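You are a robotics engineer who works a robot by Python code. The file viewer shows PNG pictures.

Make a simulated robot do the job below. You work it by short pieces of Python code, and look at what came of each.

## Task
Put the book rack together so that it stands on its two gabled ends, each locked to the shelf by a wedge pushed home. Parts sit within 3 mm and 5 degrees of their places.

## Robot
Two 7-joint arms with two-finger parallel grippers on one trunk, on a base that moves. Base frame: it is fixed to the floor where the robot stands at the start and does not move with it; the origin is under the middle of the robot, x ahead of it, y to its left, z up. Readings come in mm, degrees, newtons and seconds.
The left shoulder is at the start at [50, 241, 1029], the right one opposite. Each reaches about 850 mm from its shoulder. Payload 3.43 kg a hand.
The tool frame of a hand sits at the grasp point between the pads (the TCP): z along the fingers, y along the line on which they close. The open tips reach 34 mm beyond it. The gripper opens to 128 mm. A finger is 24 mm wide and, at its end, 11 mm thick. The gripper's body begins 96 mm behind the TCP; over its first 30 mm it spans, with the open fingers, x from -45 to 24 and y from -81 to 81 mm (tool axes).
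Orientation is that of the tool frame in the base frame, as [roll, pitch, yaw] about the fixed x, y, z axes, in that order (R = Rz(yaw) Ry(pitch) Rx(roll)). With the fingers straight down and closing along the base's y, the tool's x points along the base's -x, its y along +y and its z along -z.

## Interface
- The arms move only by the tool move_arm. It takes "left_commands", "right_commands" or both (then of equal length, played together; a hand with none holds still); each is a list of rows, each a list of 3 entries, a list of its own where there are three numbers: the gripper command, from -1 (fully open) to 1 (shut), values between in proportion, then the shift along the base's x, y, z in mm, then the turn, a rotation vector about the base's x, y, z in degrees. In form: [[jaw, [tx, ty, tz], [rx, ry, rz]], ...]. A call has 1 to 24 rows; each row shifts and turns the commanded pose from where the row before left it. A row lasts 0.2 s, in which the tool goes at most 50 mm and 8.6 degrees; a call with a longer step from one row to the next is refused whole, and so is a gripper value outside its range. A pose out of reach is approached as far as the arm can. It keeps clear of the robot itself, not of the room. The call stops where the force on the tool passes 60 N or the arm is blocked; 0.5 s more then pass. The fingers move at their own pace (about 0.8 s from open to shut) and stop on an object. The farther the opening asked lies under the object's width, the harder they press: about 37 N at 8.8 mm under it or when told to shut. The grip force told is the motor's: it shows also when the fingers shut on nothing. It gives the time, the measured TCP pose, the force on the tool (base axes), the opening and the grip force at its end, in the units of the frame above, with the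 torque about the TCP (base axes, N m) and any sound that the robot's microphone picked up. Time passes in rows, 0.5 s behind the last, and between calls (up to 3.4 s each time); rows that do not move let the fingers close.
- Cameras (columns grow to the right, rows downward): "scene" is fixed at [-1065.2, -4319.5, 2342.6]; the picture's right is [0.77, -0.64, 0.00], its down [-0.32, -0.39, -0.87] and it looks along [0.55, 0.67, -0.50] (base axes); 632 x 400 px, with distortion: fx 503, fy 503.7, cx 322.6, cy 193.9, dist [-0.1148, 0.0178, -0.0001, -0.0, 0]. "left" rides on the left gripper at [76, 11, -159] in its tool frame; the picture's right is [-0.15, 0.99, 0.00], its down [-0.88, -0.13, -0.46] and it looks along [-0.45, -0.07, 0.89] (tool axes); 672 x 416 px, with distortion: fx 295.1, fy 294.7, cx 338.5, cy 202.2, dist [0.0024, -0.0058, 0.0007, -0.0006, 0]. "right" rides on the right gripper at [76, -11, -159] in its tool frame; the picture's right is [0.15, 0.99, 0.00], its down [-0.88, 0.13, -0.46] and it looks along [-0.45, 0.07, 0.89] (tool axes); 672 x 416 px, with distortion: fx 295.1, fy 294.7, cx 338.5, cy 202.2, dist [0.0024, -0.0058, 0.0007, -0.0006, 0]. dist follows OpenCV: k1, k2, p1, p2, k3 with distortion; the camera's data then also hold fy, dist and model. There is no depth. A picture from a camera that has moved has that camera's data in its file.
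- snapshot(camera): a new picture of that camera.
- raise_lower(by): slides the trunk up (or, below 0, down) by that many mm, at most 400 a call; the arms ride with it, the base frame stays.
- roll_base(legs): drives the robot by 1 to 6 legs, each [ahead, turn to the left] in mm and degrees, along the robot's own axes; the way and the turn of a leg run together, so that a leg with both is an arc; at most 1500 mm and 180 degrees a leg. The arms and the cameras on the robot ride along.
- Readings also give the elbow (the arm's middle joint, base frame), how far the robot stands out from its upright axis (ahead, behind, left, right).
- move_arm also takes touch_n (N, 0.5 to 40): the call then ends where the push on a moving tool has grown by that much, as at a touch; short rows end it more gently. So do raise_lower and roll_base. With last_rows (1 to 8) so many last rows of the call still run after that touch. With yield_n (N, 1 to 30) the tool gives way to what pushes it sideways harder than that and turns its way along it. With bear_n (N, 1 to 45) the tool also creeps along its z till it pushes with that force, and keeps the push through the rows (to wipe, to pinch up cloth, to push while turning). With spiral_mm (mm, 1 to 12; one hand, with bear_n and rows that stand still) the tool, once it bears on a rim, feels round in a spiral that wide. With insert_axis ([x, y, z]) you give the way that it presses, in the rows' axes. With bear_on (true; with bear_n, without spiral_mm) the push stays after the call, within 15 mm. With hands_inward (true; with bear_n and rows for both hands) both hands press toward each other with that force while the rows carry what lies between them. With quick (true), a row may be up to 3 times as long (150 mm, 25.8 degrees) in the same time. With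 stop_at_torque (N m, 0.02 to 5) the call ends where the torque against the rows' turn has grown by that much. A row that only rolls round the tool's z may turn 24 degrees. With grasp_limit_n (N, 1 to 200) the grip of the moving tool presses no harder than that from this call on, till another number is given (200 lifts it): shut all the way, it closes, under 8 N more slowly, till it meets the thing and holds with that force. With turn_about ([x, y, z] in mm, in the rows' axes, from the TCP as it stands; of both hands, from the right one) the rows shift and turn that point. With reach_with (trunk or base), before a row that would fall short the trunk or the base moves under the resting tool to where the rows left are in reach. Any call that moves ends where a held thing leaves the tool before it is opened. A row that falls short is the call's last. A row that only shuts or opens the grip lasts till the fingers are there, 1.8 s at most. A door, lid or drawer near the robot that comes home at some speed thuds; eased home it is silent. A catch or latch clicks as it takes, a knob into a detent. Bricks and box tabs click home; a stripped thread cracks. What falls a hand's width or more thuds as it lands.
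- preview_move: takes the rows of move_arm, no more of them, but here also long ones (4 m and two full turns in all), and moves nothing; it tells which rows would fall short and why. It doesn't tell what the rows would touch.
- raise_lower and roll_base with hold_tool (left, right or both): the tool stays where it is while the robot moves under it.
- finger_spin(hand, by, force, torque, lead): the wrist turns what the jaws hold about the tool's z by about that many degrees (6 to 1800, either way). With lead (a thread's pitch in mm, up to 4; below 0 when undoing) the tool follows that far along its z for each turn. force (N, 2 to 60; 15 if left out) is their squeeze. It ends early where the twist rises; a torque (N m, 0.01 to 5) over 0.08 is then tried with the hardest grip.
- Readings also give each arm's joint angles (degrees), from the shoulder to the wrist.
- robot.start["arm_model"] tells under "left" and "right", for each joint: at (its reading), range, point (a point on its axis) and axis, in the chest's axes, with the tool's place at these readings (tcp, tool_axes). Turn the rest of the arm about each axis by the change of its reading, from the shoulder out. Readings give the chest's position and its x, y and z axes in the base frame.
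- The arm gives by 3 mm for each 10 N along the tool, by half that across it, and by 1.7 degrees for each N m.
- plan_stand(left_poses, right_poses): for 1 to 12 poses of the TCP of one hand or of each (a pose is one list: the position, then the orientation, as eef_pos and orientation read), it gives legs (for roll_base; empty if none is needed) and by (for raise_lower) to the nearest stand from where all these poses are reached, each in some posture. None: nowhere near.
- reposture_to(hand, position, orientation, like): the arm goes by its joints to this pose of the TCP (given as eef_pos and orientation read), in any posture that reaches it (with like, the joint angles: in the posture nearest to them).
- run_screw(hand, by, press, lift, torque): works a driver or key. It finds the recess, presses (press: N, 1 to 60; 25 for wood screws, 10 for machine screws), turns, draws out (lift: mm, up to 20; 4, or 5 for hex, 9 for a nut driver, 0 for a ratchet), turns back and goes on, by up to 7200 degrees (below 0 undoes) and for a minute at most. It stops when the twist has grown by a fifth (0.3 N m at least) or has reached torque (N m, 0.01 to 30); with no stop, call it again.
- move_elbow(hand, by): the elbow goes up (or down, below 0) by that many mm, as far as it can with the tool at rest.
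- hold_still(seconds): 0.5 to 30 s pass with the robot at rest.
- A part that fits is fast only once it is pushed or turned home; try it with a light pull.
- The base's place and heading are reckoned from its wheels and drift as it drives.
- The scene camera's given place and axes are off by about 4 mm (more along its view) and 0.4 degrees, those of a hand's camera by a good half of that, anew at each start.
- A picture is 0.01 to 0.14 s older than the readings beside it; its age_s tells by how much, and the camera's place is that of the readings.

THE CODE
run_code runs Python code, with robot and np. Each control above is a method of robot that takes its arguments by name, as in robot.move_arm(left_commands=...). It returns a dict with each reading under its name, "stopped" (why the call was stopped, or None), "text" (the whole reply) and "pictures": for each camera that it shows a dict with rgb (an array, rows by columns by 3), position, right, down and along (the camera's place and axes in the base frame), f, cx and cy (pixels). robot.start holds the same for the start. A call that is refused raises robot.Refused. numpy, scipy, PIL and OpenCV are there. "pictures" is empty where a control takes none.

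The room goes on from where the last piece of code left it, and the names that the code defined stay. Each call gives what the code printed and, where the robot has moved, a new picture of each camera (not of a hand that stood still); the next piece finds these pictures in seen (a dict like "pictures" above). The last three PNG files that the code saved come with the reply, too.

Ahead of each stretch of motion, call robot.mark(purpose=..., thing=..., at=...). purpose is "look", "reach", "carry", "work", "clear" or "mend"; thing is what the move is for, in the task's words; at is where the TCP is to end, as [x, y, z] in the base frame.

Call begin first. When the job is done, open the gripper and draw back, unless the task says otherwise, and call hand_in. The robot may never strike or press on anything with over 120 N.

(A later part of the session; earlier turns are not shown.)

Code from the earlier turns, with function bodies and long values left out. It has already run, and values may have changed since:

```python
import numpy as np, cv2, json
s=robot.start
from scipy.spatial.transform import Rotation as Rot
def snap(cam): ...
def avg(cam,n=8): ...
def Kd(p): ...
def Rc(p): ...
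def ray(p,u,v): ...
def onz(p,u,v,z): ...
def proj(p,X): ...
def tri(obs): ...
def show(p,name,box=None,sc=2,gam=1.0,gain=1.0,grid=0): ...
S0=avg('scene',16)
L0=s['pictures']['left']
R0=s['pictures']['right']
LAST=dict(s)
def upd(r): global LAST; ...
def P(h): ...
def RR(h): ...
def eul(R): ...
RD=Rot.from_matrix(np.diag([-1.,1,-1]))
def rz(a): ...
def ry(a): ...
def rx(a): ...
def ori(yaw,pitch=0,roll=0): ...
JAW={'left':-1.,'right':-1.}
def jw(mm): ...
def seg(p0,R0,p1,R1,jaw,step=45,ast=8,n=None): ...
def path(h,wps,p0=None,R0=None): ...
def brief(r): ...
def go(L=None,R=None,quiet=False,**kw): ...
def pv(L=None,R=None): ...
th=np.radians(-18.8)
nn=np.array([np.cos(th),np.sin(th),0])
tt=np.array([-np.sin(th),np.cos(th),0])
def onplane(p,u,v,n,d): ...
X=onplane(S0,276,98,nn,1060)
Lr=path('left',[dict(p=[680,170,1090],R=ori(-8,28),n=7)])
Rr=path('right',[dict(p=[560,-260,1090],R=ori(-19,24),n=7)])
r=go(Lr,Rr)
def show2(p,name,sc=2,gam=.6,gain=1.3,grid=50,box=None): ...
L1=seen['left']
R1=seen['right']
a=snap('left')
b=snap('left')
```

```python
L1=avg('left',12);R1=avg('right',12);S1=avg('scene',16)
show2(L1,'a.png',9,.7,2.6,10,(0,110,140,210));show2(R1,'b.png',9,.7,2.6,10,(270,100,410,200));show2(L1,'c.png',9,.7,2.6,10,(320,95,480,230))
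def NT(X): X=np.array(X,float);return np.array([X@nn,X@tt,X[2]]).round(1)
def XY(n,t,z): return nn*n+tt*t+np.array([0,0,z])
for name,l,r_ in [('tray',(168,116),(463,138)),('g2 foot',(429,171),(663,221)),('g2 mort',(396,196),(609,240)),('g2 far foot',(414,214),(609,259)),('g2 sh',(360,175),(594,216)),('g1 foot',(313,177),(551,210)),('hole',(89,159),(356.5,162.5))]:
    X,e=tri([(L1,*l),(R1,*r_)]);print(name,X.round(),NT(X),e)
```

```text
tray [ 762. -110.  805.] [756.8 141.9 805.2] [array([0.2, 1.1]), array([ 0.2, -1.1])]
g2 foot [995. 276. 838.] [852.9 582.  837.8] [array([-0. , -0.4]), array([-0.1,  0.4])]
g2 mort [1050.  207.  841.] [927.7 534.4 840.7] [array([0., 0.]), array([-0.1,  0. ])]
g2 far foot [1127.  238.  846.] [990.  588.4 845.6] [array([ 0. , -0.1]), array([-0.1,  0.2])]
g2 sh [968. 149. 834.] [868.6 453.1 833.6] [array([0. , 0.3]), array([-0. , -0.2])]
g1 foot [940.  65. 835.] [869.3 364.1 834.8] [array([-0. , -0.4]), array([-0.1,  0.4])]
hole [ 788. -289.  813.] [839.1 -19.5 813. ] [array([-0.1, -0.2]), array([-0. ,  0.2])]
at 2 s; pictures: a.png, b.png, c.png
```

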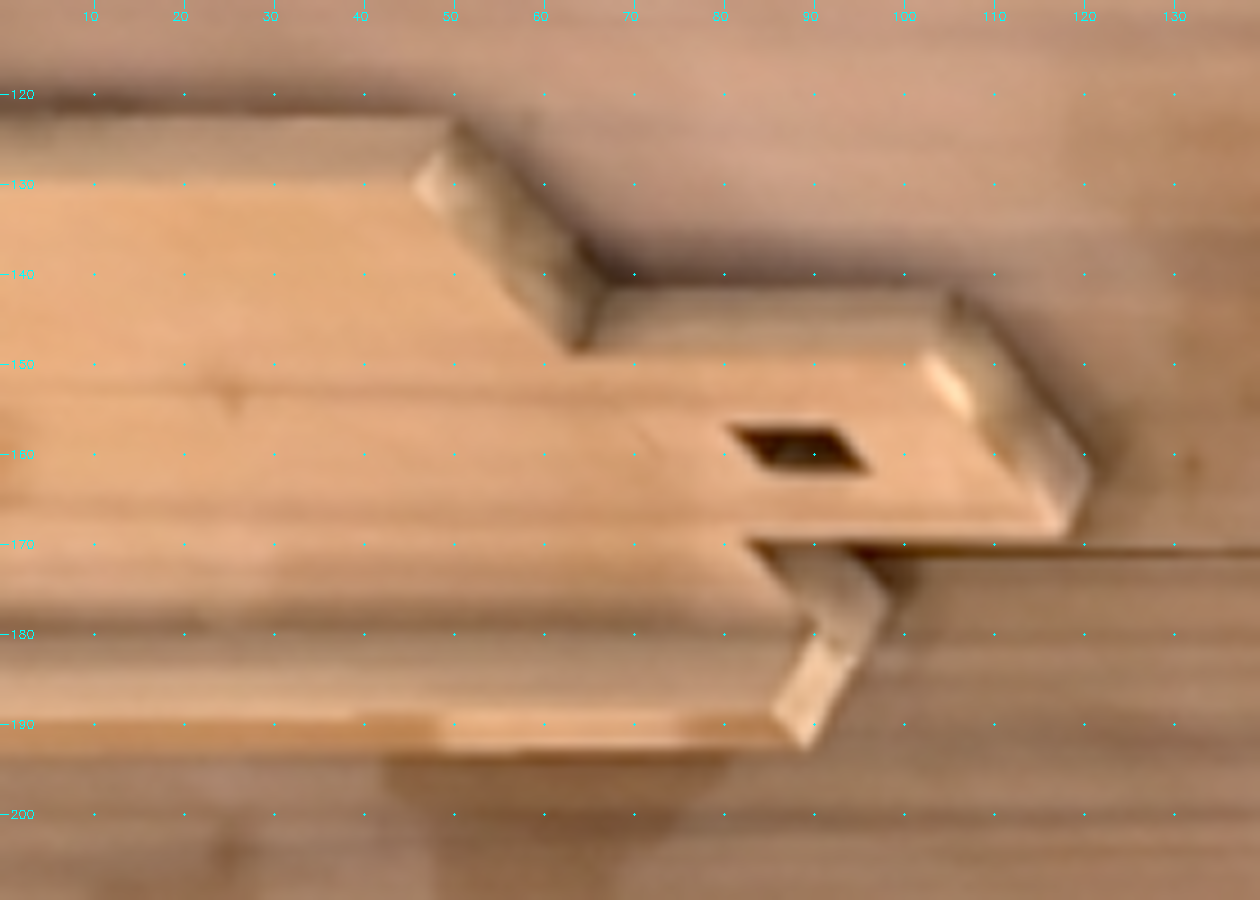

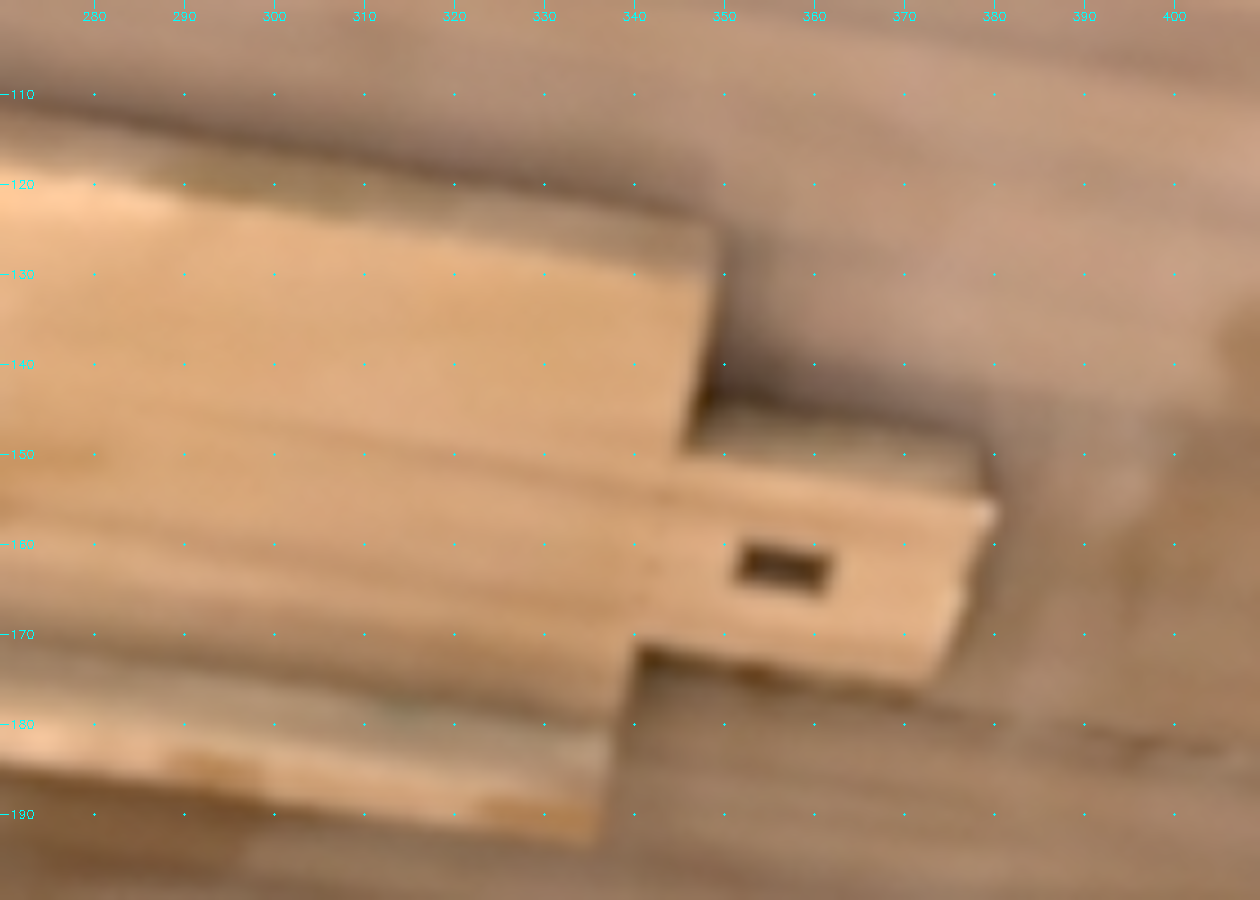

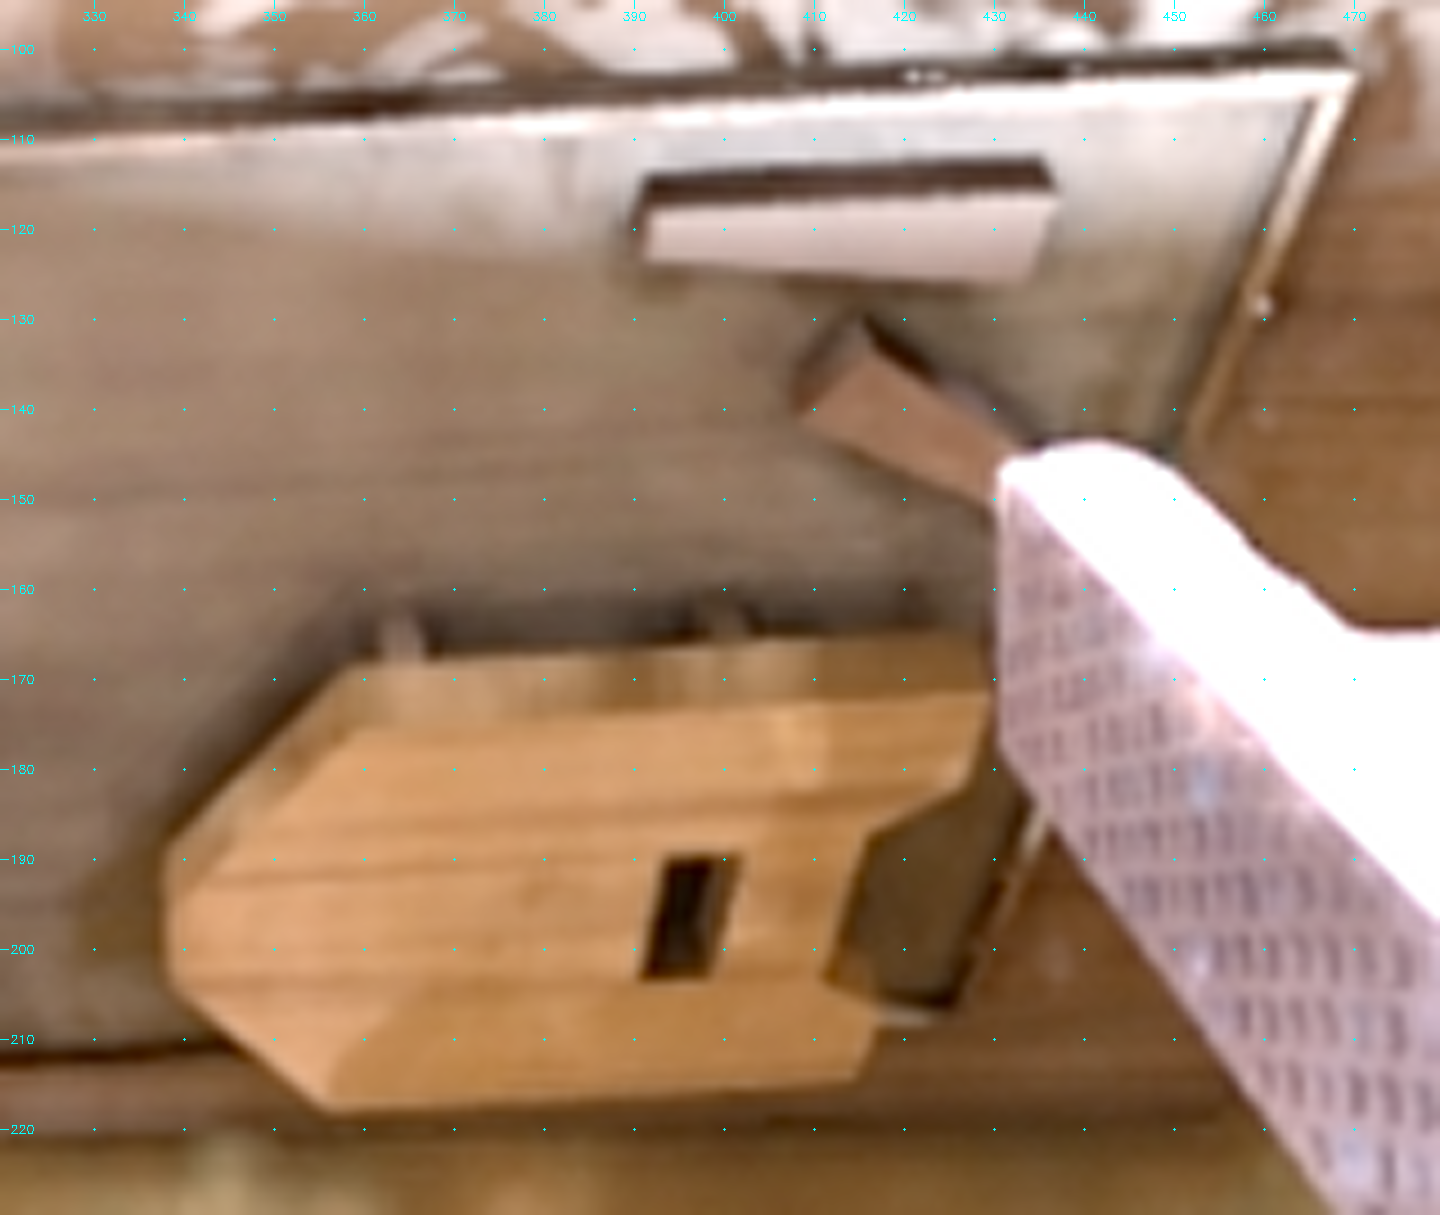

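```python
for name,l,r_ in [('sh front top',(46,129.5),(348.5,130.5)),('sh front bot',(50,122.5),(348,123.5)),('ten root',(63,148.5),(345.5,150)),('ten tip',(102.5,148.5),(380,155.5)),('ten tip bot',(106,142),(378.5,149)),('ten tip2',(117.5,169),(373,175.5)),('ten root2',(82.5,169.5),(340.5,171.5)),('lip top near',(85.5,188.5),(336.5,189)),('lip top far',(89,192.5),(335.5,193)),('lip root',(89,179),(337.5,181))]:
    X,e=tri([(L1,*l),(R1,*r_)]);print(name,NT(X),e)
print('shelf z=813')
for uv in [(156,100),(348.5,130.5),(345.5,150),(380,155.5),(373,175.5),(340.5,171.5),(125.5,115.5),(136,139),(172,145),(164,121),(352.5,159.8),(362,161),(361,165.5),(351,164),(146,127),(156,128.5),(158.5,134.5),(148,133)]:
    print(uv,NT(onz(R1,*uv,813)))
print('g2')
for uv in [(429.5,171),(426,182),(415.5,187.5),(411,203),(417,208),(414.5,214),(356,217.5),(338.5,203),(339,194),(359.5,175.5),(393.3,189.7),(402,189.3),(398.5,203),(390.5,203.3)]:
    print(uv,NT(onz(L1,*uv,838)))
print('g1')
for uv in [(313,177),(313.5,189),(306.5,194),(308,209),(317,214),(318,220),(257,223),(282.5,196),(291.5,195.7),(294,209),(285.5,209.5)]:
    print(uv,NT(onz(L1,*uv,838)))
print('w')
for uv in [(391.5,118),(391,123),(433.5,125.5),(437,116),(415.5,134),(409,141.5),(430,150)]:
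    print(uv,NT(onz(L1,*uv,811)))
print('tray,table')
for uv in [(470,102),(168,116),(426,207)]: print(uv,NT(onz(L1,*uv,805)))
for uv in [(0,226),(220,224),(500,215),(612,5),(550,90)]: print(uv,NT(onz(L1,*uv,795)))
for uv in [(617,233),(0,122),(400,191)]: print(uv,NT(onz(L0,*uv,795)))
for uv in [(128,200),(0,0),(300,222)]: print(uv,NT(onz(R1,*uv,795)))
for uv in [(28,50),(250,150)]: print(uv,NT(onz(R0,*uv,795)))
```

```text
sh front top [774.  -44.7 811.8] [array([-0.2, -0.5]), array([-0.1,  0.5])]
sh front bot [773.3 -46.3 795.3] [array([-0.3, -0.8]), array([-0.1,  0.8])]
ten root [812.4 -43.5 814.6] [array([-0.1, -0.1]), array([-0. ,  0.1])]
ten tip [813.6  17.2 814.3] [array([-0. , -0.1]), array([-0. ,  0.1])]
ten tip bot [815.1  15.3 796.6] [array([-0.1, -0.3]), array([-0.1,  0.3])]
ten tip2 [862.5  15.9 815.9] [array([-0. , -0.1]), array([-0. ,  0.1])]
ten root2 [864.7 -44.8 814.6] [array([0. , 0.1]), array([-0. , -0.1])]
lip top near [891.6 -47.4 835.8] [array([-0.1, -0.2]), array([-0. ,  0.2])]
lip top far [902.8 -47.8 836.3] [array([-0.1, -0.2]), array([-0. ,  0.2])]
lip root [888.7 -47.1 816.8] [array([0. , 0.2]), array([-0. , -0.2])]
shelf z=813
(156, 100) [ 769.1 -345.3  813. ]
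(348.5, 130.5) [772.3 -44.8 813. ]
(345.5, 150) [813.6 -43.4 813. ]
(380, 155.5) [814.7  17.5 813. ]
(373, 175.5) [865.3  16.6 813. ]
(340.5, 171.5) [866.8 -44.6 813. ]
(125.5, 115.5) [ 808.2 -406.6  813. ]
(136, 139) [ 857.4 -408.8  813. ]
(172, 145) [ 859.7 -347.9  813. ]
(164, 121) [ 808.1 -345.5  813. ]
(352.5, 159.8) [833.7 -27.7 813. ]
(362, 161) [833.3 -10.6 813. ]
(361, 165.5) [844.4 -10.3 813. ]
(351, 164) [844.2 -28.6 813. ]
(146, 127) [ 826.5 -380.7  813. ]
(156, 128.5) [ 826.7 -364.4  813. ]
(158.5, 134.5) [ 839.4 -364.5  813. ]
(148, 133) [ 839.4 -382.   813. ]
g2
(429.5, 171) [853.8 583.2 838. ]
(426, 182) [886.5 586.4 838. ]
(415.5, 187.5) [903.6 569.8 838. ]
(411, 203) [957.9 574.7 838. ]
(417, 208) [977.9 593.7 838. ]
(414.5, 214) [1002.4  594.6  838. ]
(356, 217.5) [1011.   459.9  838. ]
(338.5, 203) [952.1 416.5 838. ]
(339, 194) [920.6 415.8 838. ]
(359.5, 175.5) [864.1 451.1 838. ]
(393.3, 189.7) [909.6 525.4 838. ]
(402, 189.3) [908.8 543.2 838. ]
(398.5, 203) [956.9 546.8 838. ]
(390.5, 203.3) [957.4 529.3 838. ]
g1
(313, 177) [866.6 364.2 838. ]
(313.5, 189) [902.8 364.6 838. ]
(306.5, 194) [918.6 350.5 838. ]
(308, 209) [972. 352. 838.]
(317, 214) [992.4 371.2 838. ]
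(318, 220) [1017.4  373.4  838. ]
(257, 223) [1023.3  236.4  838. ]
(282.5, 196) [923.7 302.7 838. ]
(291.5, 195.7) [923.3 320.5 838. ]
(294, 209) [970.7 322.3 838. ]
(285.5, 209.5) [971.9 304.3 838. ]
w
(391.5, 118) [752.6 494.1 811. ]
(391, 123) [762.8 495.3 811. ]
(433.5, 125.5) [768. 570. 811.]
(437, 116) [748.2 569.4 811. ]
(415.5, 134) [786.8 543.7 811. ]
(409, 141.5) [804.2 536.6 811. ]
(430, 150) [825.6 582.1 811. ]
tray,table
(470, 102) [725.2 618.1 805. ]
(168, 116) [754.8 142.3 805. ]
(426, 207) [1023.5  636.3  805. ]
(0, 226) [1075.2 -362.4  795. ]
(220, 224) [1092.6  130.5  795. ]
(500, 215) [1084.6  862.1  795. ]
(612, 5) [584. 752. 795.]
(550, 90) [708.1 749.5 795. ]
(617, 233) [511. 747. 795.]
(0, 122) [ 498.3 -145.1  795. ]
(400, 191) [501.9 392.3 795. ]
(128, 200) [1074.  -518.5  795. ]
(0, 0) [ 663.  -514.9  795. ]
(300, 222) [1074.2 -115.9  795. ]
(28, 50) [ 504.5 -507.   795. ]
(250, 150) [ 500.7 -161.9  795. ]
at 2 s; pictures: none, as the robot has not moved
```

```python
show(S1,'a.png',(70,90,200,215),9,.8,1.2,10)
ey=np.array([0,1.,0])
for n_,uv,y in [('knee front',(136.7,161),-150),('knee front',(136.7,161),-200),('wheel c',(114.5,196),-200),('wheel front',(125.5,194),-200),('waist front',(116.5,110),-80),('hip',(97,146),-200)]:
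    print(n_,onplane(S1,*uv,ey,y).round())
print('wheel bottom',onz(S1,115,206,0).round(),onz(S1,100,190,0).round())
print(onz(R0,365,30,100),onz(R0,460,45,100))
H=-18.8
def pose6(p,R): return list(map(float,p))+list(map(float,eul(R)))
lip=pose6(XY(896,-195,850),ori(H+90,0))
lip45=pose6(XY(896,-195,850),ori(H+90,40))
gs=pose6(XY(865,497,850),ori(H,70,90))
print(ori(H,70,90).as_matrix().round(2))
for a,b in [([gs],[lip]),([gs],[lip45])]:
    r=robot.plan_stand(left_poses=a,right_poses=b);print(r['text'] if isinstance(r,dict) else r)
```

```text
knee front [ 204. -150.  356.]
knee front [ 188. -200.  380.]
wheel c [ -72. -200.  115.]
wheel front [  28. -200.   99.]
waist front [136. -80. 842.]
hip [-120. -200.  620.]
wheel bottom [ -81. -170.    0.] [-92. 221.   0.]
[ 170.997621   -103.52107361  100.        ] [166.79704831 239.07703718 100.        ]
[[ 0.32  0.32  0.89]
 [ 0.95 -0.11 -0.3 ]
 [-0.    0.94 -0.34]]
legs: [[0.0, 18.4], [237.2, 0.0], [0.0, -3.4]]
by: 0.0
legs: None
by: None
at 2 s; pictures: scene, a.png
```

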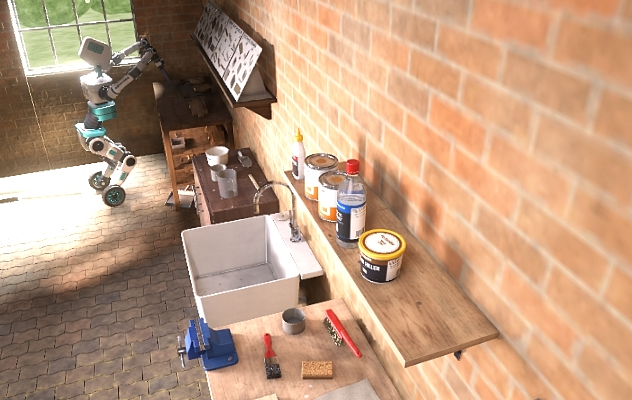

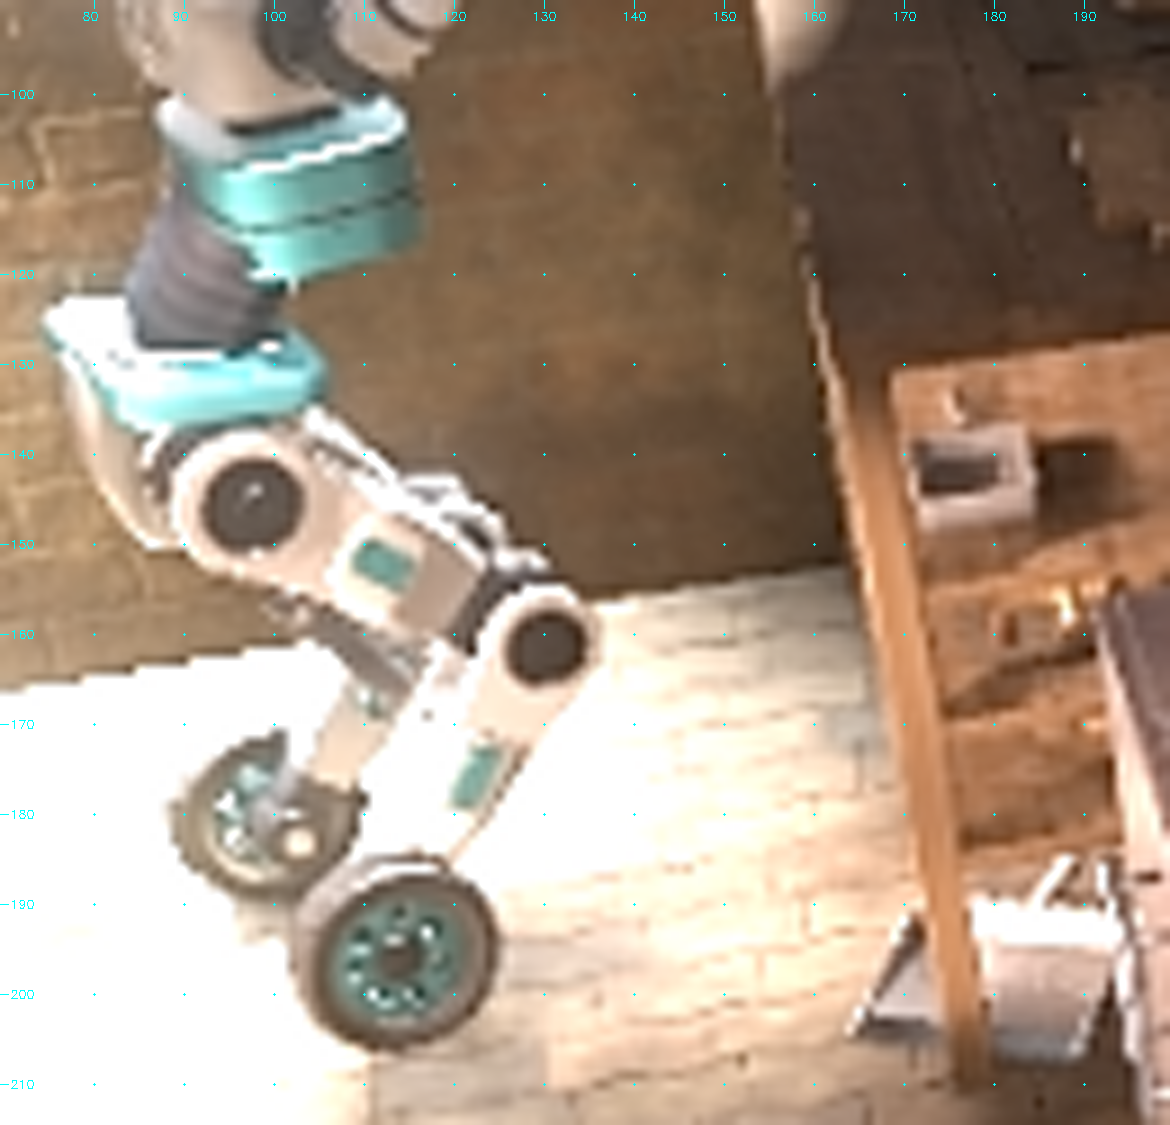

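```python
AM=s['arm_model']
def fk(h,q,full=False):
    m=AM[h];T=np.eye(4);pts=[]
    for a,p,q0,qi in zip(m['axis'],m['point'],m['at'],q):
        a=np.array(a,float);a/=np.linalg.norm(a);p=np.array(p,float)
        pts.append((T@np.r_[p,1])[:3])
        R=Rot.from_rotvec(a*np.radians(qi-q0)).as_matrix();M=np.eye(4);M[:3,:3]=R;M[:3,3]=p-R@p;T=T@M
    p=(T@np.r_[m['tcp'],1])[:3];R=T[:3,:3]@np.array(m['tool_axes']).T
    return (p,R,pts) if full else (p,R)
for h in('left','right'):
    p,R=fk(h,LAST[h+'_joint angles']);print(p+LAST['chest position'],P(h),eul(Rot.from_matrix(R)))
from scipy.optimize import least_squares
def ik(h,p,R,q0,w=0.02):
    lo,hi=np.array(AM[h]['range']).T
    q0=np.clip(q0,lo+.5,hi-.5)
    def f(q):
        pp,Rr=fk(h,q);return np.r_[pp-p,3*(Rot.from_matrix(Rr)*R.inv()).as_rotvec(degrees=True),w*(q-q0)]
    r=least_squares(f,q0,bounds=(lo,hi));return r.x,np.linalg.norm(r.fun[:6])
def iks(h,p,R,n=25):
    lo,hi=np.array(AM[h]['range']).T;out=[];rg=np.random.default_rng(0)
    for i in range(n):
        q,e=ik(h,p,R,rg.uniform(lo,hi)*.8+np.array([20,10,0,10,0,0,0]))
        if e<1.5: out.append((np.min(np.minimum(q-lo,hi-q)),q,fk(h,q,True)[2][3]))
    return sorted(out,key=lambda x:-x[0])
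# finger outline in the tool frame
def intool(p,h,pos,R):
    q=dict(p);M=R.as_matrix();q['position']=M.T@(p['position']-pos)
    for k in('right','down','along'):q[k]=M.T@p[k]
    return q
Lt=intool(L1,'left',P('left'),RR('left'));print(Lt['position'],Lt['along'])
show2(L1,'a.png',7,1,1,10,(420,130,620,280));show2(L1,'b.png',7,1,1,10,(90,160,290,310))
```

```text
[ 678.99315178  169.91769349 1090.23939497] [ 679.5  168.5 1089.5] [-179.88532012   27.77916969  171.93276285]
[ 559.30877242 -257.63907264 1090.43526314] [ 558.5 -258.8 1089.7] [-179.81103107   23.89394261  161.40256698]
[  76.88284377   12.3950807  -160.84054311] [-0.45017581 -0.06681221  0.89043327]
at 2 s; pictures: a.png, b.png
```

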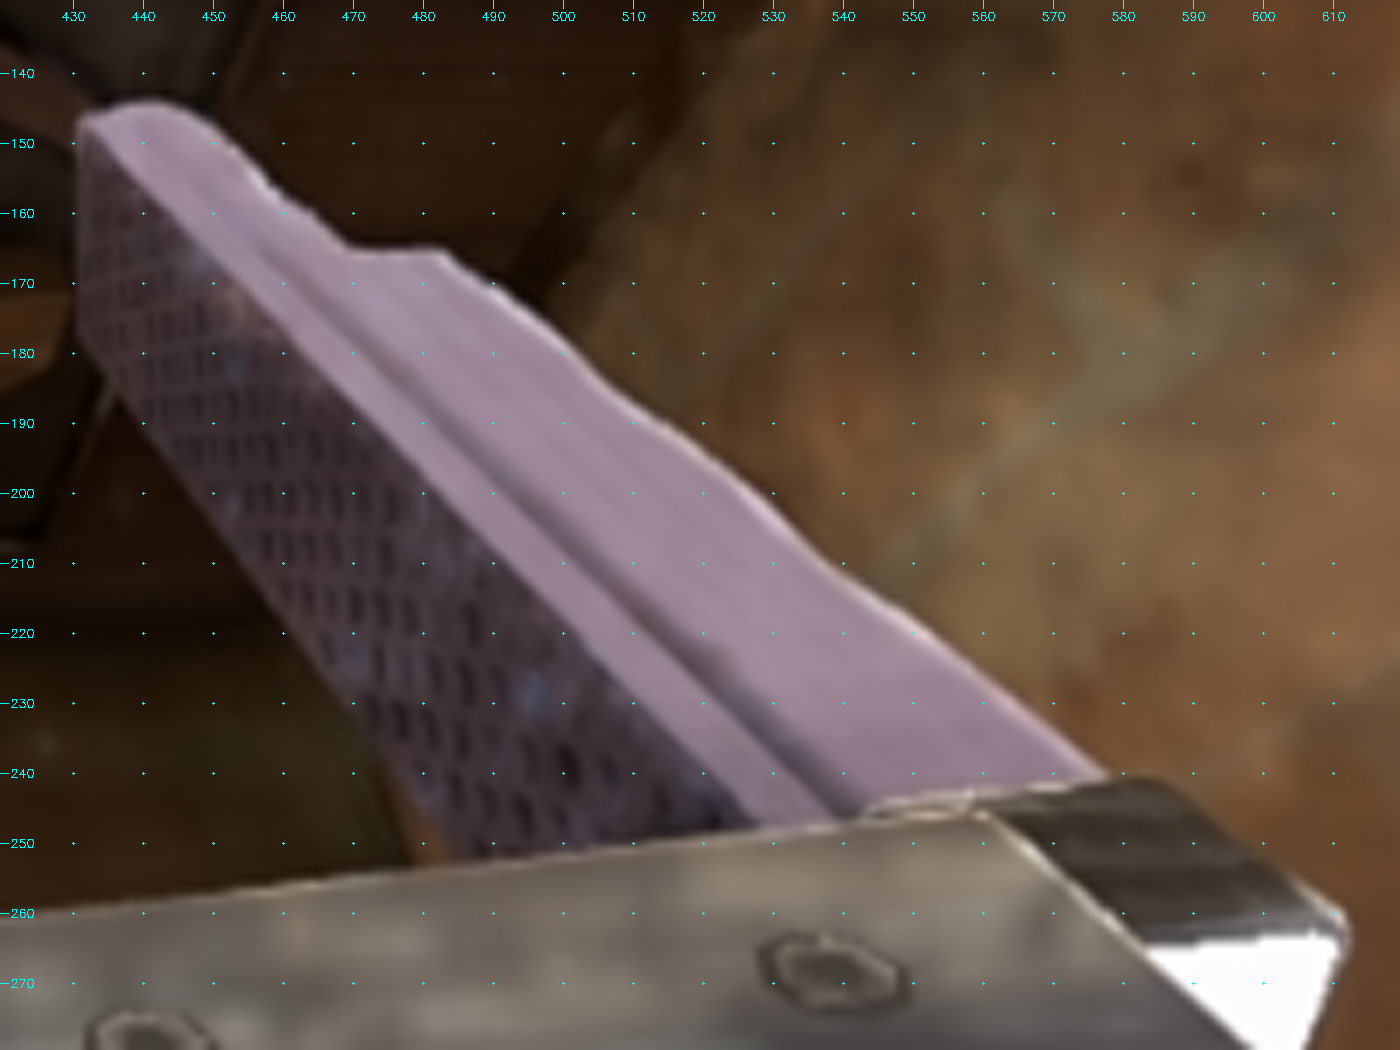

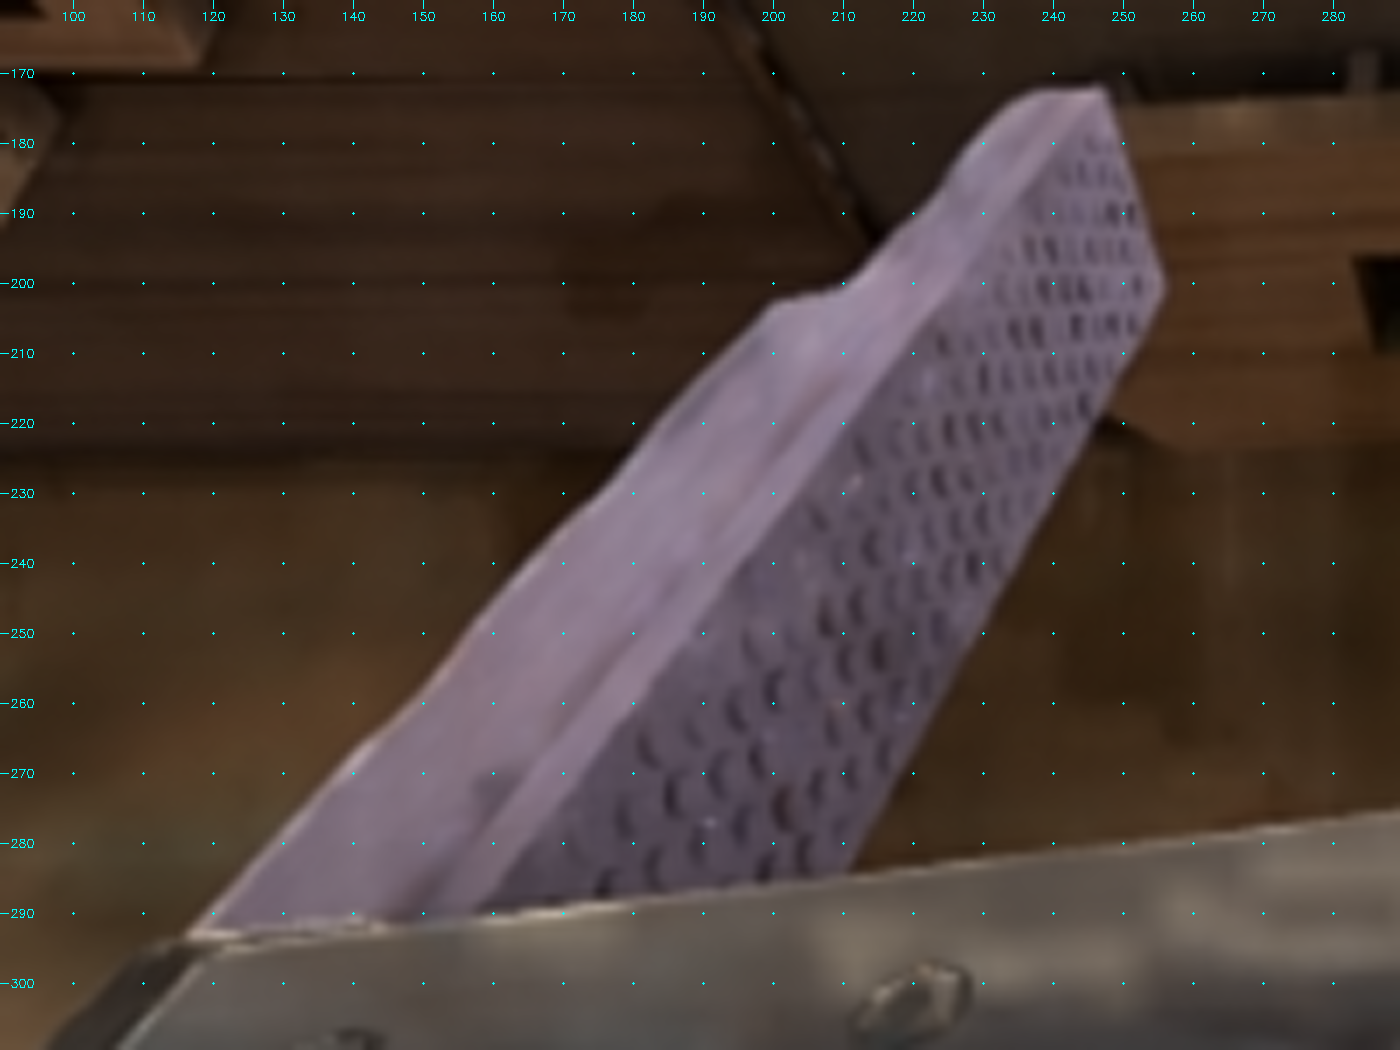

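```python
def toolcam(p,h):
    q=dict(p);sg=1 if h=='left' else -1
    q['position']=np.array([76.,11*sg,-159]);return q
Lt['position']=np.array([76.,11,-159])
ex=np.array([1.,0,0])
print('pad',[onplane(Lt,*uv,ey,64).round(1) for uv in[(431,147),(430.5,178),(528,248),(485,252)]])
print('pad',[onplane(Lt,*uv,ey,-64).round(1) for uv in[(247,172),(256,201),(158,290),(211,285)]])
print([onplane(Lt,*uv,ex,12).round(1) for uv in[(431,147),(441,144),(450,148),(469,165),(482,165),(500,178),(525,199),(550,219),(577,240),(528,248)]])
print([onplane(Lt,*uv,ex,12).round(1) for uv in[(247,172),(236,172.5),(229,178),(211,200),(200,202),(175,230),(150,258),(117,292),(158,290)]])
# postures, in chest frame with heading H, base at n=300,t=0, chest z 1129
def chest(n,t,z,nb=300,tb=0,zc=1129): return np.array([n-nb,t-tb,z-zc],float)
def rep(name,h,p,R):
    o=iks(h,p,R,14);print(name,len(o))
    for m,q,e in o[:4]: print('   ',round(m),q.round(),'elbow',e.round())
rep('R lip','right',chest(896,-140,850),ori(90,32))
rep('R lip turned','right',chest(750,-190,900),ori(-90,32))
rep('L scoop','left',chest(870,280,875),ori(0,72,90))
rep('L scoop','left',chest(870,280,875),ori(0,72,-90))
print(ori(0,72,-90).as_matrix().round(2))
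rep('L insert','left',chest(770,0,890),ori(0,90,180))
```

```text
pad [array([10.5, 64. , 34.2]), array([-12.9,  64. ,  35.8]), array([ 10.3,  64. , -79.8]), array([-12.3,  64. , -51.9])]
pad [array([ 10.5, -64. ,  36.1]), array([-12.8, -64. ,  36.2]), array([ 10.1, -64. , -79.2]), array([-13.8, -64. , -51.1])]
[array([12. , 62.8, 29.9]), array([12. , 70.3, 33.1]), array([12. , 72.8, 22.8]), array([12. , 72.5, -8.5]), array([ 12. ,  78.3, -10.9]), array([ 12. ,  79. , -29.1]), array([ 12. ,  78.4, -51.3]), array([ 12. ,  78.3, -67.4]), array([ 12. ,  78.5, -80.7]), array([ 12. ,  62.6, -81.9])]
[array([ 12. , -62.2,  31.5]), array([ 12. , -70.8,  33.8]), array([ 12. , -72.6,  24.4]), array([ 12. , -71.9,  -8.7]), array([ 12. , -78.1,  -9.5]), array([ 12. , -77.6, -39.1]), array([ 12. , -77.3, -60.7]), array([ 12. , -78.2, -80. ]), array([ 12. , -61.9, -81.5])]
R lip 8
    46 [  87.   31. -101.   58.  -54.   65.  107.] elbow [ 326. -383.  -18.]
    22 [ 59.  20. -36.  58.  72. -93. -68.] elbow [ 311. -338. -139.]
    17 [ 56.  16. -26.  58.  63. -98. -70.] elbow [ 309. -319. -152.]
    17 [  56.   16.  -26.   58. -117.   98.  110.] elbow [ 309. -319. -152.]
R lip turned 4
    22 [ 112.   16. -123.   96.  -81.   93.  -19.] elbow [ 335. -310.  102.]
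    0 [  90.   23.  -96.   96.   80. -115.  161.] elbow [ 343. -344.    0.]
    0 [  90.   23.  -96.   96.   80. -115.  161.] elbow [ 343. -344.   -0.]
    0 [  90.   23.  -96.   96. -100.  115.  -19.] elbow [ 343. -344.   -0.]
L scoop 10
    26 [ 14.  50. -34. 118. -11. -48. -25.] elbow [ 116.  473. -196.]
    26 [ 42.  63. -70. 118. -16. -53.   0.] elbow [ 161.  508. -115.]
    26 [  68.   64. -101.  118.  -17.  -56.   14.] elbow [192. 510. -63.]
    9 [   4.  -14.   17.  118.   14.  -51. -118.] elbow [  91.  173. -300.]
L scoop 12
    26 [  4.  35. -16. 118.  -5. -46. 131.] elbow [  87.  414. -256.]
    1 [  86.   60. -122.  118.  163.   59.   25.] elbow [217. 502. -24.]
    0 [  56.   64.  -87.  118.  -16.  -55. -172.] elbow [179. 511. -85.]
    0 [   8.  -23.   25.  118. -164.   53. -131.] elbow [ 108.  128. -283.]
[[-0.   -0.31  0.95]
 [-1.    0.   -0.  ]
 [-0.   -0.95 -0.31]]
L insert 11
    29 [ 30.  14. -82. 109. -58. -86. -98.] elbow [ 204.  298. -264.]
    28 [ 30.  14. -83. 109. -57. -87. -98.] elbow [ 206.  298. -263.]
    22 [  -4.   -1.  -50.  109.  -79.  -51. -113.] elbow [  42.  220. -310.]
    19 [  -8.   -4.  -46.  109.  -82.  -46. -114.] elbow [  23.  203. -307.]
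at 2 s; pictures: none, as the robot has not moved
```

```python
for name,l,r_ in [('dustpan corner',(161,38),(267,48)),('dustpan corner2',(210,78),(297,96)),('shelf1 end',(78,63),(206,59)),('shelf2 end',(32,66),(186,60)),('box',(91,119),(244,131)),('box2',(5,106),(182,101))]:
    X,e=tri([(L0,*l),(R0,*r_)]);print(name,NT(X),e)
def rel(n,t,z,nb=290,tb=0,dz=60): return np.array([n-nb,t-tb,z-dz],float)
def longrows(h,wps):
    return path(h,[dict(w,n=w.get('n',1)) for w in wps])
def pvq(h,wps):
    r=robot.preview_move(**{h+'_commands':longrows(h,wps)});print(r['text']);return r
print('LEFT')
r=pvq('left',[dict(p=rel(780,280,930),R=ori(0,70,-90)),dict(p=rel(865,280,875),R=ori(0,78,-90)),dict(p=rel(860,280,875),R=ori(0,70,-90)),dict(p=rel(800,240,990),R=ori(0,80,-110)),dict(p=rel(770,60,900),R=ori(0,90,-180)),dict(p=rel(770,-36,895),R=ori(0,90,-180)),dict(p=rel(680,-36,895)),dict(p=rel(760,497,930),R=ori(0,70,-90)),dict(p=rel(865,497,875),R=ori(0,78,-90))])
print(r.keys())
print('RIGHT')
r=pvq('right',[dict(p=rel(840,-160,980),R=ori(90,32)),dict(p=rel(896,-140,850)),dict(p=rel(896,-140,900)),dict(p=rel(820,-150,920),R=ori(0,32)),dict(p=rel(760,-190,900),R=ori(-90,32))])
```

```text
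dustpan corner [ 410.9 -345.2   -1. ] [array([-0. ,  0.4]), array([ 0.2, -0.3])]
dustpan corner2 [ 512.9 -170.1   21.6] [array([-0.2,  1.3]), array([ 0.6, -1. ])]
shelf1 end [ 504.9 -458.3  245. ] [array([-0.,  1.]), array([ 0.4, -0.8])]
shelf2 end [ 503.6 -454.1  394.8] [array([0. , 0.4]), array([ 0.2, -0.4])]
box [ 564.3 -226.1  537.3] [array([-0.1,  1. ]), array([ 0.4, -0.8])]
box2 [ 555.9 -373.3  564. ] [array([ 0., -0.]), array([-0., -0.])]
LEFT
left hand would fall short: row 1, 2, 3, 4, 5, 6, 7, 8 (row 1: joint 5 at its end (1 is at the shoulder); short by 32.0 mm and 11.0 degrees; another posture of the arm reaches the last pose; with reach_with the robot looks for a place from which the rows are in reach)
dict_keys(['stopped', 'text', 'left hand would fall short', 'pictures'])
RIGHT
right hand would fall short: row 1, 2, 3, 4 (row 1: joint 7 at its end (1 is at the shoulder); short by 95.0 mm and 52.0 degrees; another posture of the arm reaches the last pose; with reach_with the robot looks for a place from which the rows are in reach)
at 2 s; pictures: scene
```

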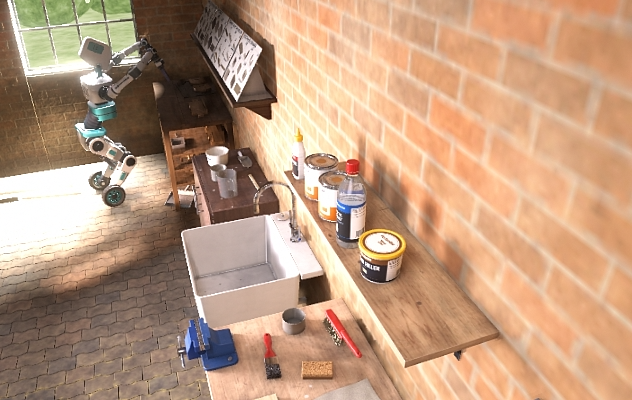

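```python
def fam(h,p,R,step=15):
    # solutions by elbow swivel, both wrist branches
    lo,hi=np.array(AM[h]['range']).T
    sh=np.array(AM[h]['point'][1],float);W=p-236*R.as_matrix()[:,2];u=W-sh;D=np.linalg.norm(u);u/=D
    if D>610: return D,[]
    dn=np.array([0,0,-1.]);dn-=u*(u@dn);dn/=np.linalg.norm(dn);sd=np.cross(u,dn)*(1 if h=='left' else -1)
    l1,l2=310.7,300.6;a=(l1*l1-l2*l2+D*D)/(2*D);rr=np.sqrt(max(l1*l1-a*a,1));out=[]
    q=np.array([30,20,-20,70,0,30,0.])
    for sw in range(0,151,step):
        E=sh+u*a+rr*(dn*np.cos(np.radians(sw))+sd*np.sin(np.radians(sw)))
        def f(q):
            pp,Rr,pts=fk(h,q,True);return np.r_[pp-p,3*(Rot.from_matrix(Rr)*R.inv()).as_rotvec(degrees=True),.3*(pts[3]-E)]
        r=least_squares(f,q,method='lm');q=r.x
        w=lambda x:(x+180)%360-180
        qa=w(q.copy())
        if qa[5]<0: qa[4]=w(qa[4]+180);qa[5]*=-1;qa[6]=w(qa[6]+180)
        qb=qa.copy();qb[4]=w(qa[4]+180);qb[5]*=-1;qb[6]=w(qa[6]+180)
        out.append((sw,qa,qb,E))
    return D,out
def rep(name,h,p,R,step=30):
    lo,hi=np.array(AM[h]['range']).T
    D,o=fam(h,p,R,step);print(name,'D',round(D))
    for sw,qa,qb,E in o[1:]:
        m=lambda q:int(np.min(np.minimum(q-lo,hi-q)))
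        print('   ',sw,qa.round().astype(int),m(qa),'| flip',qb[4:].round().astype(int),m(qb),'E',E.round().astype(int))
C=lambda n,t,z:chest(n,t,z,290,0,1089)
rep('L scoop1','left',C(868,285,875),ori(0,78,-90))
rep('L scoop2','left',C(868,497,875),ori(0,78,-90))
rep('L insert','left',C(770,0,895),ori(0,90,180))
rep('L wedge1','left',C(758,515,835),ori(-90,0))
rep('L wedge2','left',C(825,590,835),ori(58,0))
rep('L handover','left',C(760,20,930),ori(0,90,180))
rep('R lip','right',C(896,-140,850),ori(90,32))
rep('R mid','right',C(830,-180,900),ori(0,32))
rep('R turned','right',C(760,-225,900),ori(-90,32))
rep('R wedge left','right',C(819,12,930),ori(-90,0))
rep('R wedge right','right',C(819,-352,930),ori(90,0))
```

```text
L scoop1 D 343
    30 [  3  26  -8 119 178  43 -62] -14 | flip [ -2 -43 118] 24 E [  84  374 -279]
    60 [ 13  50 -30 119 166  46 -25] -2 | flip [-14 -46 155] 16 E [ 114  472 -198]
    90 [ 53  65 -80 119 160  54   8] 4 | flip [ -20  -54 -172] 0 E [169 514 -87]
    120 [ 102   56 -140  119  159   64   37] 4 | flip [ -21  -64 -143] 6 E [235 490  24]
    150 [ 118   33 -167  119  164   72   64] -20 | flip [ -16  -72 -116] -20 E [292 405 105]
L scoop2 D 425
    30 [   2   31   24   99 -124   37 -115] 40 | flip [ 56 -37  65] 44 E [  76  408 -260]
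    60 [  -7   53   10   99 -132   18  -85] 32 | flip [ 48 -18  95] 44 E [  47  490 -186]
    90 [ -6  75 -11  99 153  12  12] 11 | flip [ -27  -12 -168] 3 E [ 60 540 -85]
    120 [ 121   80 -158   99  124   29   62] -10 | flip [ -56  -29 -118] -10 E [112 545  16]
    150 [130  58 174  99 126  48  84] -26 | flip [-54 -48 -96] -26 E [188 505  90]
L insert D 365
    30 [ 23  11 -70 114 121  79  69] 29 | flip [ -59  -79 -111] 29 E [ 176  280 -281]
    60 [ 48  14 -93 114 137  99  85] 16 | flip [-43 -99 -95] 16 E [ 276  299 -205]
    90 [  72    8 -115  114  159  113  108] 2 | flip [ -21 -113  -72] 2 E [ 342  269 -101]
    120 [  93   -5 -132  114 -174  116  135] -9 | flip [   6 -116  -45] 0 E [358 197   2]
    150 [ 110  -24 -145  114 -148  107  161] -1 | flip [  32 -107  -19] -1 E [318 104  78]
L wedge1 D 500
    30 [  40   43    2   78 -144  122   79] -6 | flip [  36 -122 -101] -6 E [ 211  452 -161]
    60 [  46   61  -27   78 -115  107   92] 8 | flip [  65 -107  -88] 8 E [178 507 -97]
    90 [ 85  71 -86  78 -91  88  96] 26 | flip [ 89 -88 -84] 26 E [168 528  -9]
    120 [ 127   62 -149   78  -67   70   93] -2 | flip [113 -70 -87] -2 E [183 510  79]
    150 [ 135   44 -180   78  -38   55   80] -32 | flip [ 142  -55 -100] -32 E [221 458 143]
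L wedge2 D 598
    30 [  69   42  -17   32 -149  102 -150] 12 | flip [  31 -102   30] 12 E [277 444 -65]
    60 [  76   48  -51   32 -119   96 -144] 18 | flip [ 61 -96  36] 18 E [264 463 -41]
    90 [  87   51  -88   32  -91   88 -142] 26 | flip [ 89 -88  38] 26 E [259 471  -9]
    120 [  99   49 -126   32  -61   80 -144] 20 | flip [119 -80  36] 20 E [265 464  23]
    150 [ 106   42 -160   32  -31   74 -149] -13 | flip [149 -74  31] -13 E [279 446  46]
L handover D 329
    30 [ 23  12 -68 122 124  81  63] 21 | flip [ -56  -81 -117] 21 E [ 177  290 -279]
    60 [ 49  17 -90 122 138 101  80] 13 | flip [ -42 -101 -100] 13 E [ 279  315 -197]
    90 [  76   12 -112  122  160  115  104] 0 | flip [ -20 -115  -76] 0 E [345 289 -84]
    120 [  98   -1 -130  122 -172  118  134] -8 | flip [   8 -118  -46] -3 E [359 219  29]
    150 [ 116  -20 -142  122 -147  109  161] 3 | flip [  33 -109  -19] 3 E [315 124 111]
R lip D 558
    30 [  62   15  -26   56 -116  101  111] 13 | flip [  64 -101  -69] 13 E [ 323 -315 -128]
    60 [ 71  26 -56  56 -89  87 114] 27 | flip [ 91 -87 -66] 27 E [ 325 -361  -82]
    90 [ 86  30 -90  56 -62  74 111] 41 | flip [118 -74 -69] 41 E [ 328 -378  -20]
    120 [ 101   26 -124   56  -32   63  100] 23 | flip [148 -63 -80] 15 E [ 333 -362   43]
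    150 [ 110   16 -154   56    2   60   85] -6 | flip [-178  -60  -95] -13 E [ 338 -316   88]
R mid D 370
    30 [  43   18  -26  113 -157  114 -147] 1 | flip [  23 -114   33] 1 E [ 267 -328 -205]
    60 [  60   37  -51  113 -134   99 -125] 15 | flip [ 46 -99  55] 15 E [ 279 -416 -116]
    90 [  91   46  -90  113 -118   79 -110] 31 | flip [ 62 -79  70] 31 E [ 281 -449    6]
    120 [ 123   38 -128  113 -106   56 -100] 18 | flip [ 74 -56  80] 18 E [ 272 -417  127]
    150 [ 140   18 -154  113  -95   31  -93] -6 | flip [ 85 -31  87] -6 E [ 255 -330  216]
R turned D 443
    30 [ 52   7 -34  95 179 149 -76] -34 | flip [  -1 -149  104] -34 E [ 304 -267 -176]
    60 [  68   22  -59   95 -132  140  -40] -24 | flip [  48 -140  140] -24 E [ 327 -340  -99]
    90 [  91   28  -89   95 -103  120  -27] -5 | flip [  77 -120  153] -5 E [ 334 -368    6]
    120 [ 114   22 -120   95  -82   98  -26] 17 | flip [ 98 -98 154] 17 E [ 322 -342  111]
    150 [ 130    7 -145   95  -62   77  -33] 1 | flip [118 -77 147] 1 E [ 296 -270  188]
R wedge left D 547
    30 [-108 -168  145   60 -143  124  -44] -144 | flip [  37 -124  136] -144 E [ 341 -164  -77]
    60 [ -97 -178  120   60 -112  112  -34] -154 | flip [  68 -112  146] -154 E [ 358 -212  -28]
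    90 [-83 178  94  60 -86  97 -31] -30 | flip [ 94 -97 149] -30 E [ 358 -232   39]
    120 [ -68 -180   67   60  -60   82  -36] -156 | flip [120 -82 144] -156 E [ 341 -221  107]
    150 [ -56 -171   42   60  -31   72  -46] -148 | flip [149 -72 134] -148 E [ 312 -180  156]
R wedge right D 498
    30 [-118  150  162   79 -138  132  103] -52 | flip [  42 -132  -77] -52 E [ 299 -390 -112]
    60 [-105  135  131   79 -108  116  115] -39 | flip [  72 -116  -65] -39 E [ 274 -451  -48]
    90 [-79 129  87  78 -84  97 117] -12 | flip [ 96 -97 -63] -12 E [ 255 -471   39]
    120 [-54 136  44  78 -61  79 112] 10 | flip [119 -79 -68] 10 E [ 247 -445  127]
    150 [-43 153  14  78 -33  64  98] -5 | flip [147 -64 -82] -5 E [ 252 -379  191]
at 2 s; pictures: none, as the robot has not moved
```

```python
def scoopR(tilt,yaw,H=0): return rz(H)*ry(tilt)*ori(yaw,90,-90)
print(scoopR(12,20).as_matrix().round(2))
for yw in(20,):
  rep('L scoop1','left',C(868,275,875),scoopR(12,yw),15)
  rep('L scoop2','left',C(868,490,875),scoopR(12,yw),15)
  rep('L scoop2 closed','left',C(868,490,875),scoopR(21,yw),30)
  rep('L half','left',C(800,180,960),rx(-45)*scoopR(8,yw),30)
  rep('L insert','left',C(765,-10,895),ori(0,90-yw,180),15)
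print((rx(-90)*scoopR(0,20)).as_matrix().round(2),ori(0,70,180).as_matrix().round(2))
```

```text
[[ 0.33 -0.21  0.92]
 [-0.94  0.    0.34]
 [-0.07 -0.98 -0.2 ]]
L scoop1 D 357
    15 [  8  11 -17 116 143  59 -49] 21 | flip [-37 -59 131] 27 E [ 111  297 -299]
    30 [ 13  23 -27 116 145  66 -38] 19 | flip [-35 -66 142] 27 E [ 131  354 -278]
    45 [ 20  34 -39 116 149  74 -26] 15 | flip [-31 -74 154] 18 E [ 158  402 -243]
    60 [ 32  42 -54 116 154  80 -15] 10 | flip [-26 -80 165] 6 E [ 187  438 -197]
    75 [ 48  48 -74 116 160  85  -3] 4 | flip [-20 -85 177] -5 E [ 219  458 -145]
    90 [ 67  49 -96 116 167  89  10] -2 | flip [ -13  -89 -170] 1 E [250 462 -88]
    105 [  84   45 -117  116  174   91   22] -10 | flip [  -6  -91 -158] 14 E [279 449 -31]
    120 [  98   38 -135  116 -178   91   35] -13 | flip [   2  -91 -145] 12 E [303 420  21]
    135 [ 107   28 -148  116 -170   90   48] -6 | flip [  10  -90 -132] -1 E [321 378  67]
    150 [ 113   17 -159  116 -163   87   61] -11 | flip [  17  -87 -119] -11 E [332 324 102]
L scoop2 D 391
    15 [   6   17   20  108 -174   40  -86] -9 | flip [  6 -40  94] 36 E [  97  336 -292]
    30 [  2  28  12 108 180  39 -67] -15 | flip [  0 -39 113] 36 E [  79  390 -271]
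    45 [  0  40   4 108 173  40 -47] -9 | flip [ -7 -40 133] 36 E [  70  441 -237]
    60 [  0  52  -5 108 168  42 -29] -3 | flip [-12 -42 151] 20 E [  71  483 -193]
    75 [  5  63 -18 108 164  45 -11] 0 | flip [-16 -45 169] 3 E [  81  516 -142]
    90 [ 22  74 -43 108 161  49   5] 2 | flip [ -19  -49 -175] -3 E [100 535 -87]
    105 [ 69  78 -99 108 160  53  20] 3 | flip [ -20  -53 -160] 11 E [127 540 -32]
    120 [ 108   71 -146  108  161   57   34] 1 | flip [ -19  -57 -146] 1 E [159 531  19]
    135 [ 120   60 -166  108  162   61   48] -18 | flip [ -18  -61 -132] -18 E [195 508  63]
    150 [ 123   49 -177  108  165   64   61] -30 | flip [ -15  -64 -119] -30 E [233 473  96]
L scoop2 closed D 387
    30 [   6   30   11  109 -174   52  -73] -9 | flip [  6 -52 107] 34 E [  99  400 -262]
    60 [   5   54   -6  109 -177   50  -42] -12 | flip [  3 -50 138] 33 E [  85  491 -181]
    90 [ 31  76 -48 109 179  50  -9] -15 | flip [ -1 -50 171] 1 E [107 538 -70]
    120 [ 120   70 -153  109  175   51   23] -11 | flip [  -5  -51 -157] -5 E [158 529  41]
    150 [130  47 180 109 173  53  54] -32 | flip [  -7  -53 -126] -32 E [225 467 122]
L half D 264
    30 [ 25  19 -35 136 160  95  -7] 3 | flip [-20 -95 173] -1 E [ 190  333 -262]
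    60 [ 48  38 -59 136 175 101  21] -10 | flip [  -5 -101 -159] 7 E [ 245  420 -163]
    90 [  84   45  -96  136 -170  100   49] -5 | flip [  10 -100 -131] 7 E [283 444 -27]
    120 [ 117   34 -129  136 -157   91   77] 7 | flip [  23  -91 -103] 7 E [294 400 108]
    150 [ 136   13 -149  136 -149   78  102] -2 | flip [ 31 -78 -78] -2 E [274 300 207]
L insert D 342
    15 [ 18  -2 -57 119 138  87  46] 20 | flip [ -42  -87 -134] 20 E [ 157  213 -290]
    30 [ 29   4 -65 119 145  95  56] 18 | flip [ -35  -95 -124] 19 E [ 210  245 -266]
    45 [ 41   8 -75 119 154 102  67] 9 | flip [ -26 -102 -113] 13 E [ 259  268 -229]
    60 [ 54  11 -85 119 165 107  80] 0 | flip [ -15 -107 -100] 8 E [ 301  279 -179]
    75 [ 67  11 -95 119 176 109  94] -11 | flip [  -4 -109  -86] 6 E [ 333  280 -121]
    90 [  80    9 -105  119 -172  108  107] -8 | flip [   8 -108  -73] 6 E [354 268 -60]
    105 [  92    4 -114  119 -161  105  121] 2 | flip [  19 -105  -59] 9 E [361 246   2]
    120 [ 103   -2 -123  119 -151  100  133] 12 | flip [  29 -100  -47] 14 E [354 214  60]
    135 [ 113   -9 -129  119 -143   93  144] 13 | flip [ 37 -93 -36] 13 E [333 175 109]
    150 [ 123  -18 -135  119 -136   84  154] 5 | flip [ 44 -84 -26] 5 E [301 132 147]
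[[ 0.34 -0.    0.94]
 [-0.   -1.   -0.  ]
 [ 0.94 -0.   -0.34]] [[ 0.34  0.    0.94]
 [ 0.   -1.    0.  ]
 [ 0.94  0.   -0.34]]
at 2 s; pictures: none, as the robot has not moved
```

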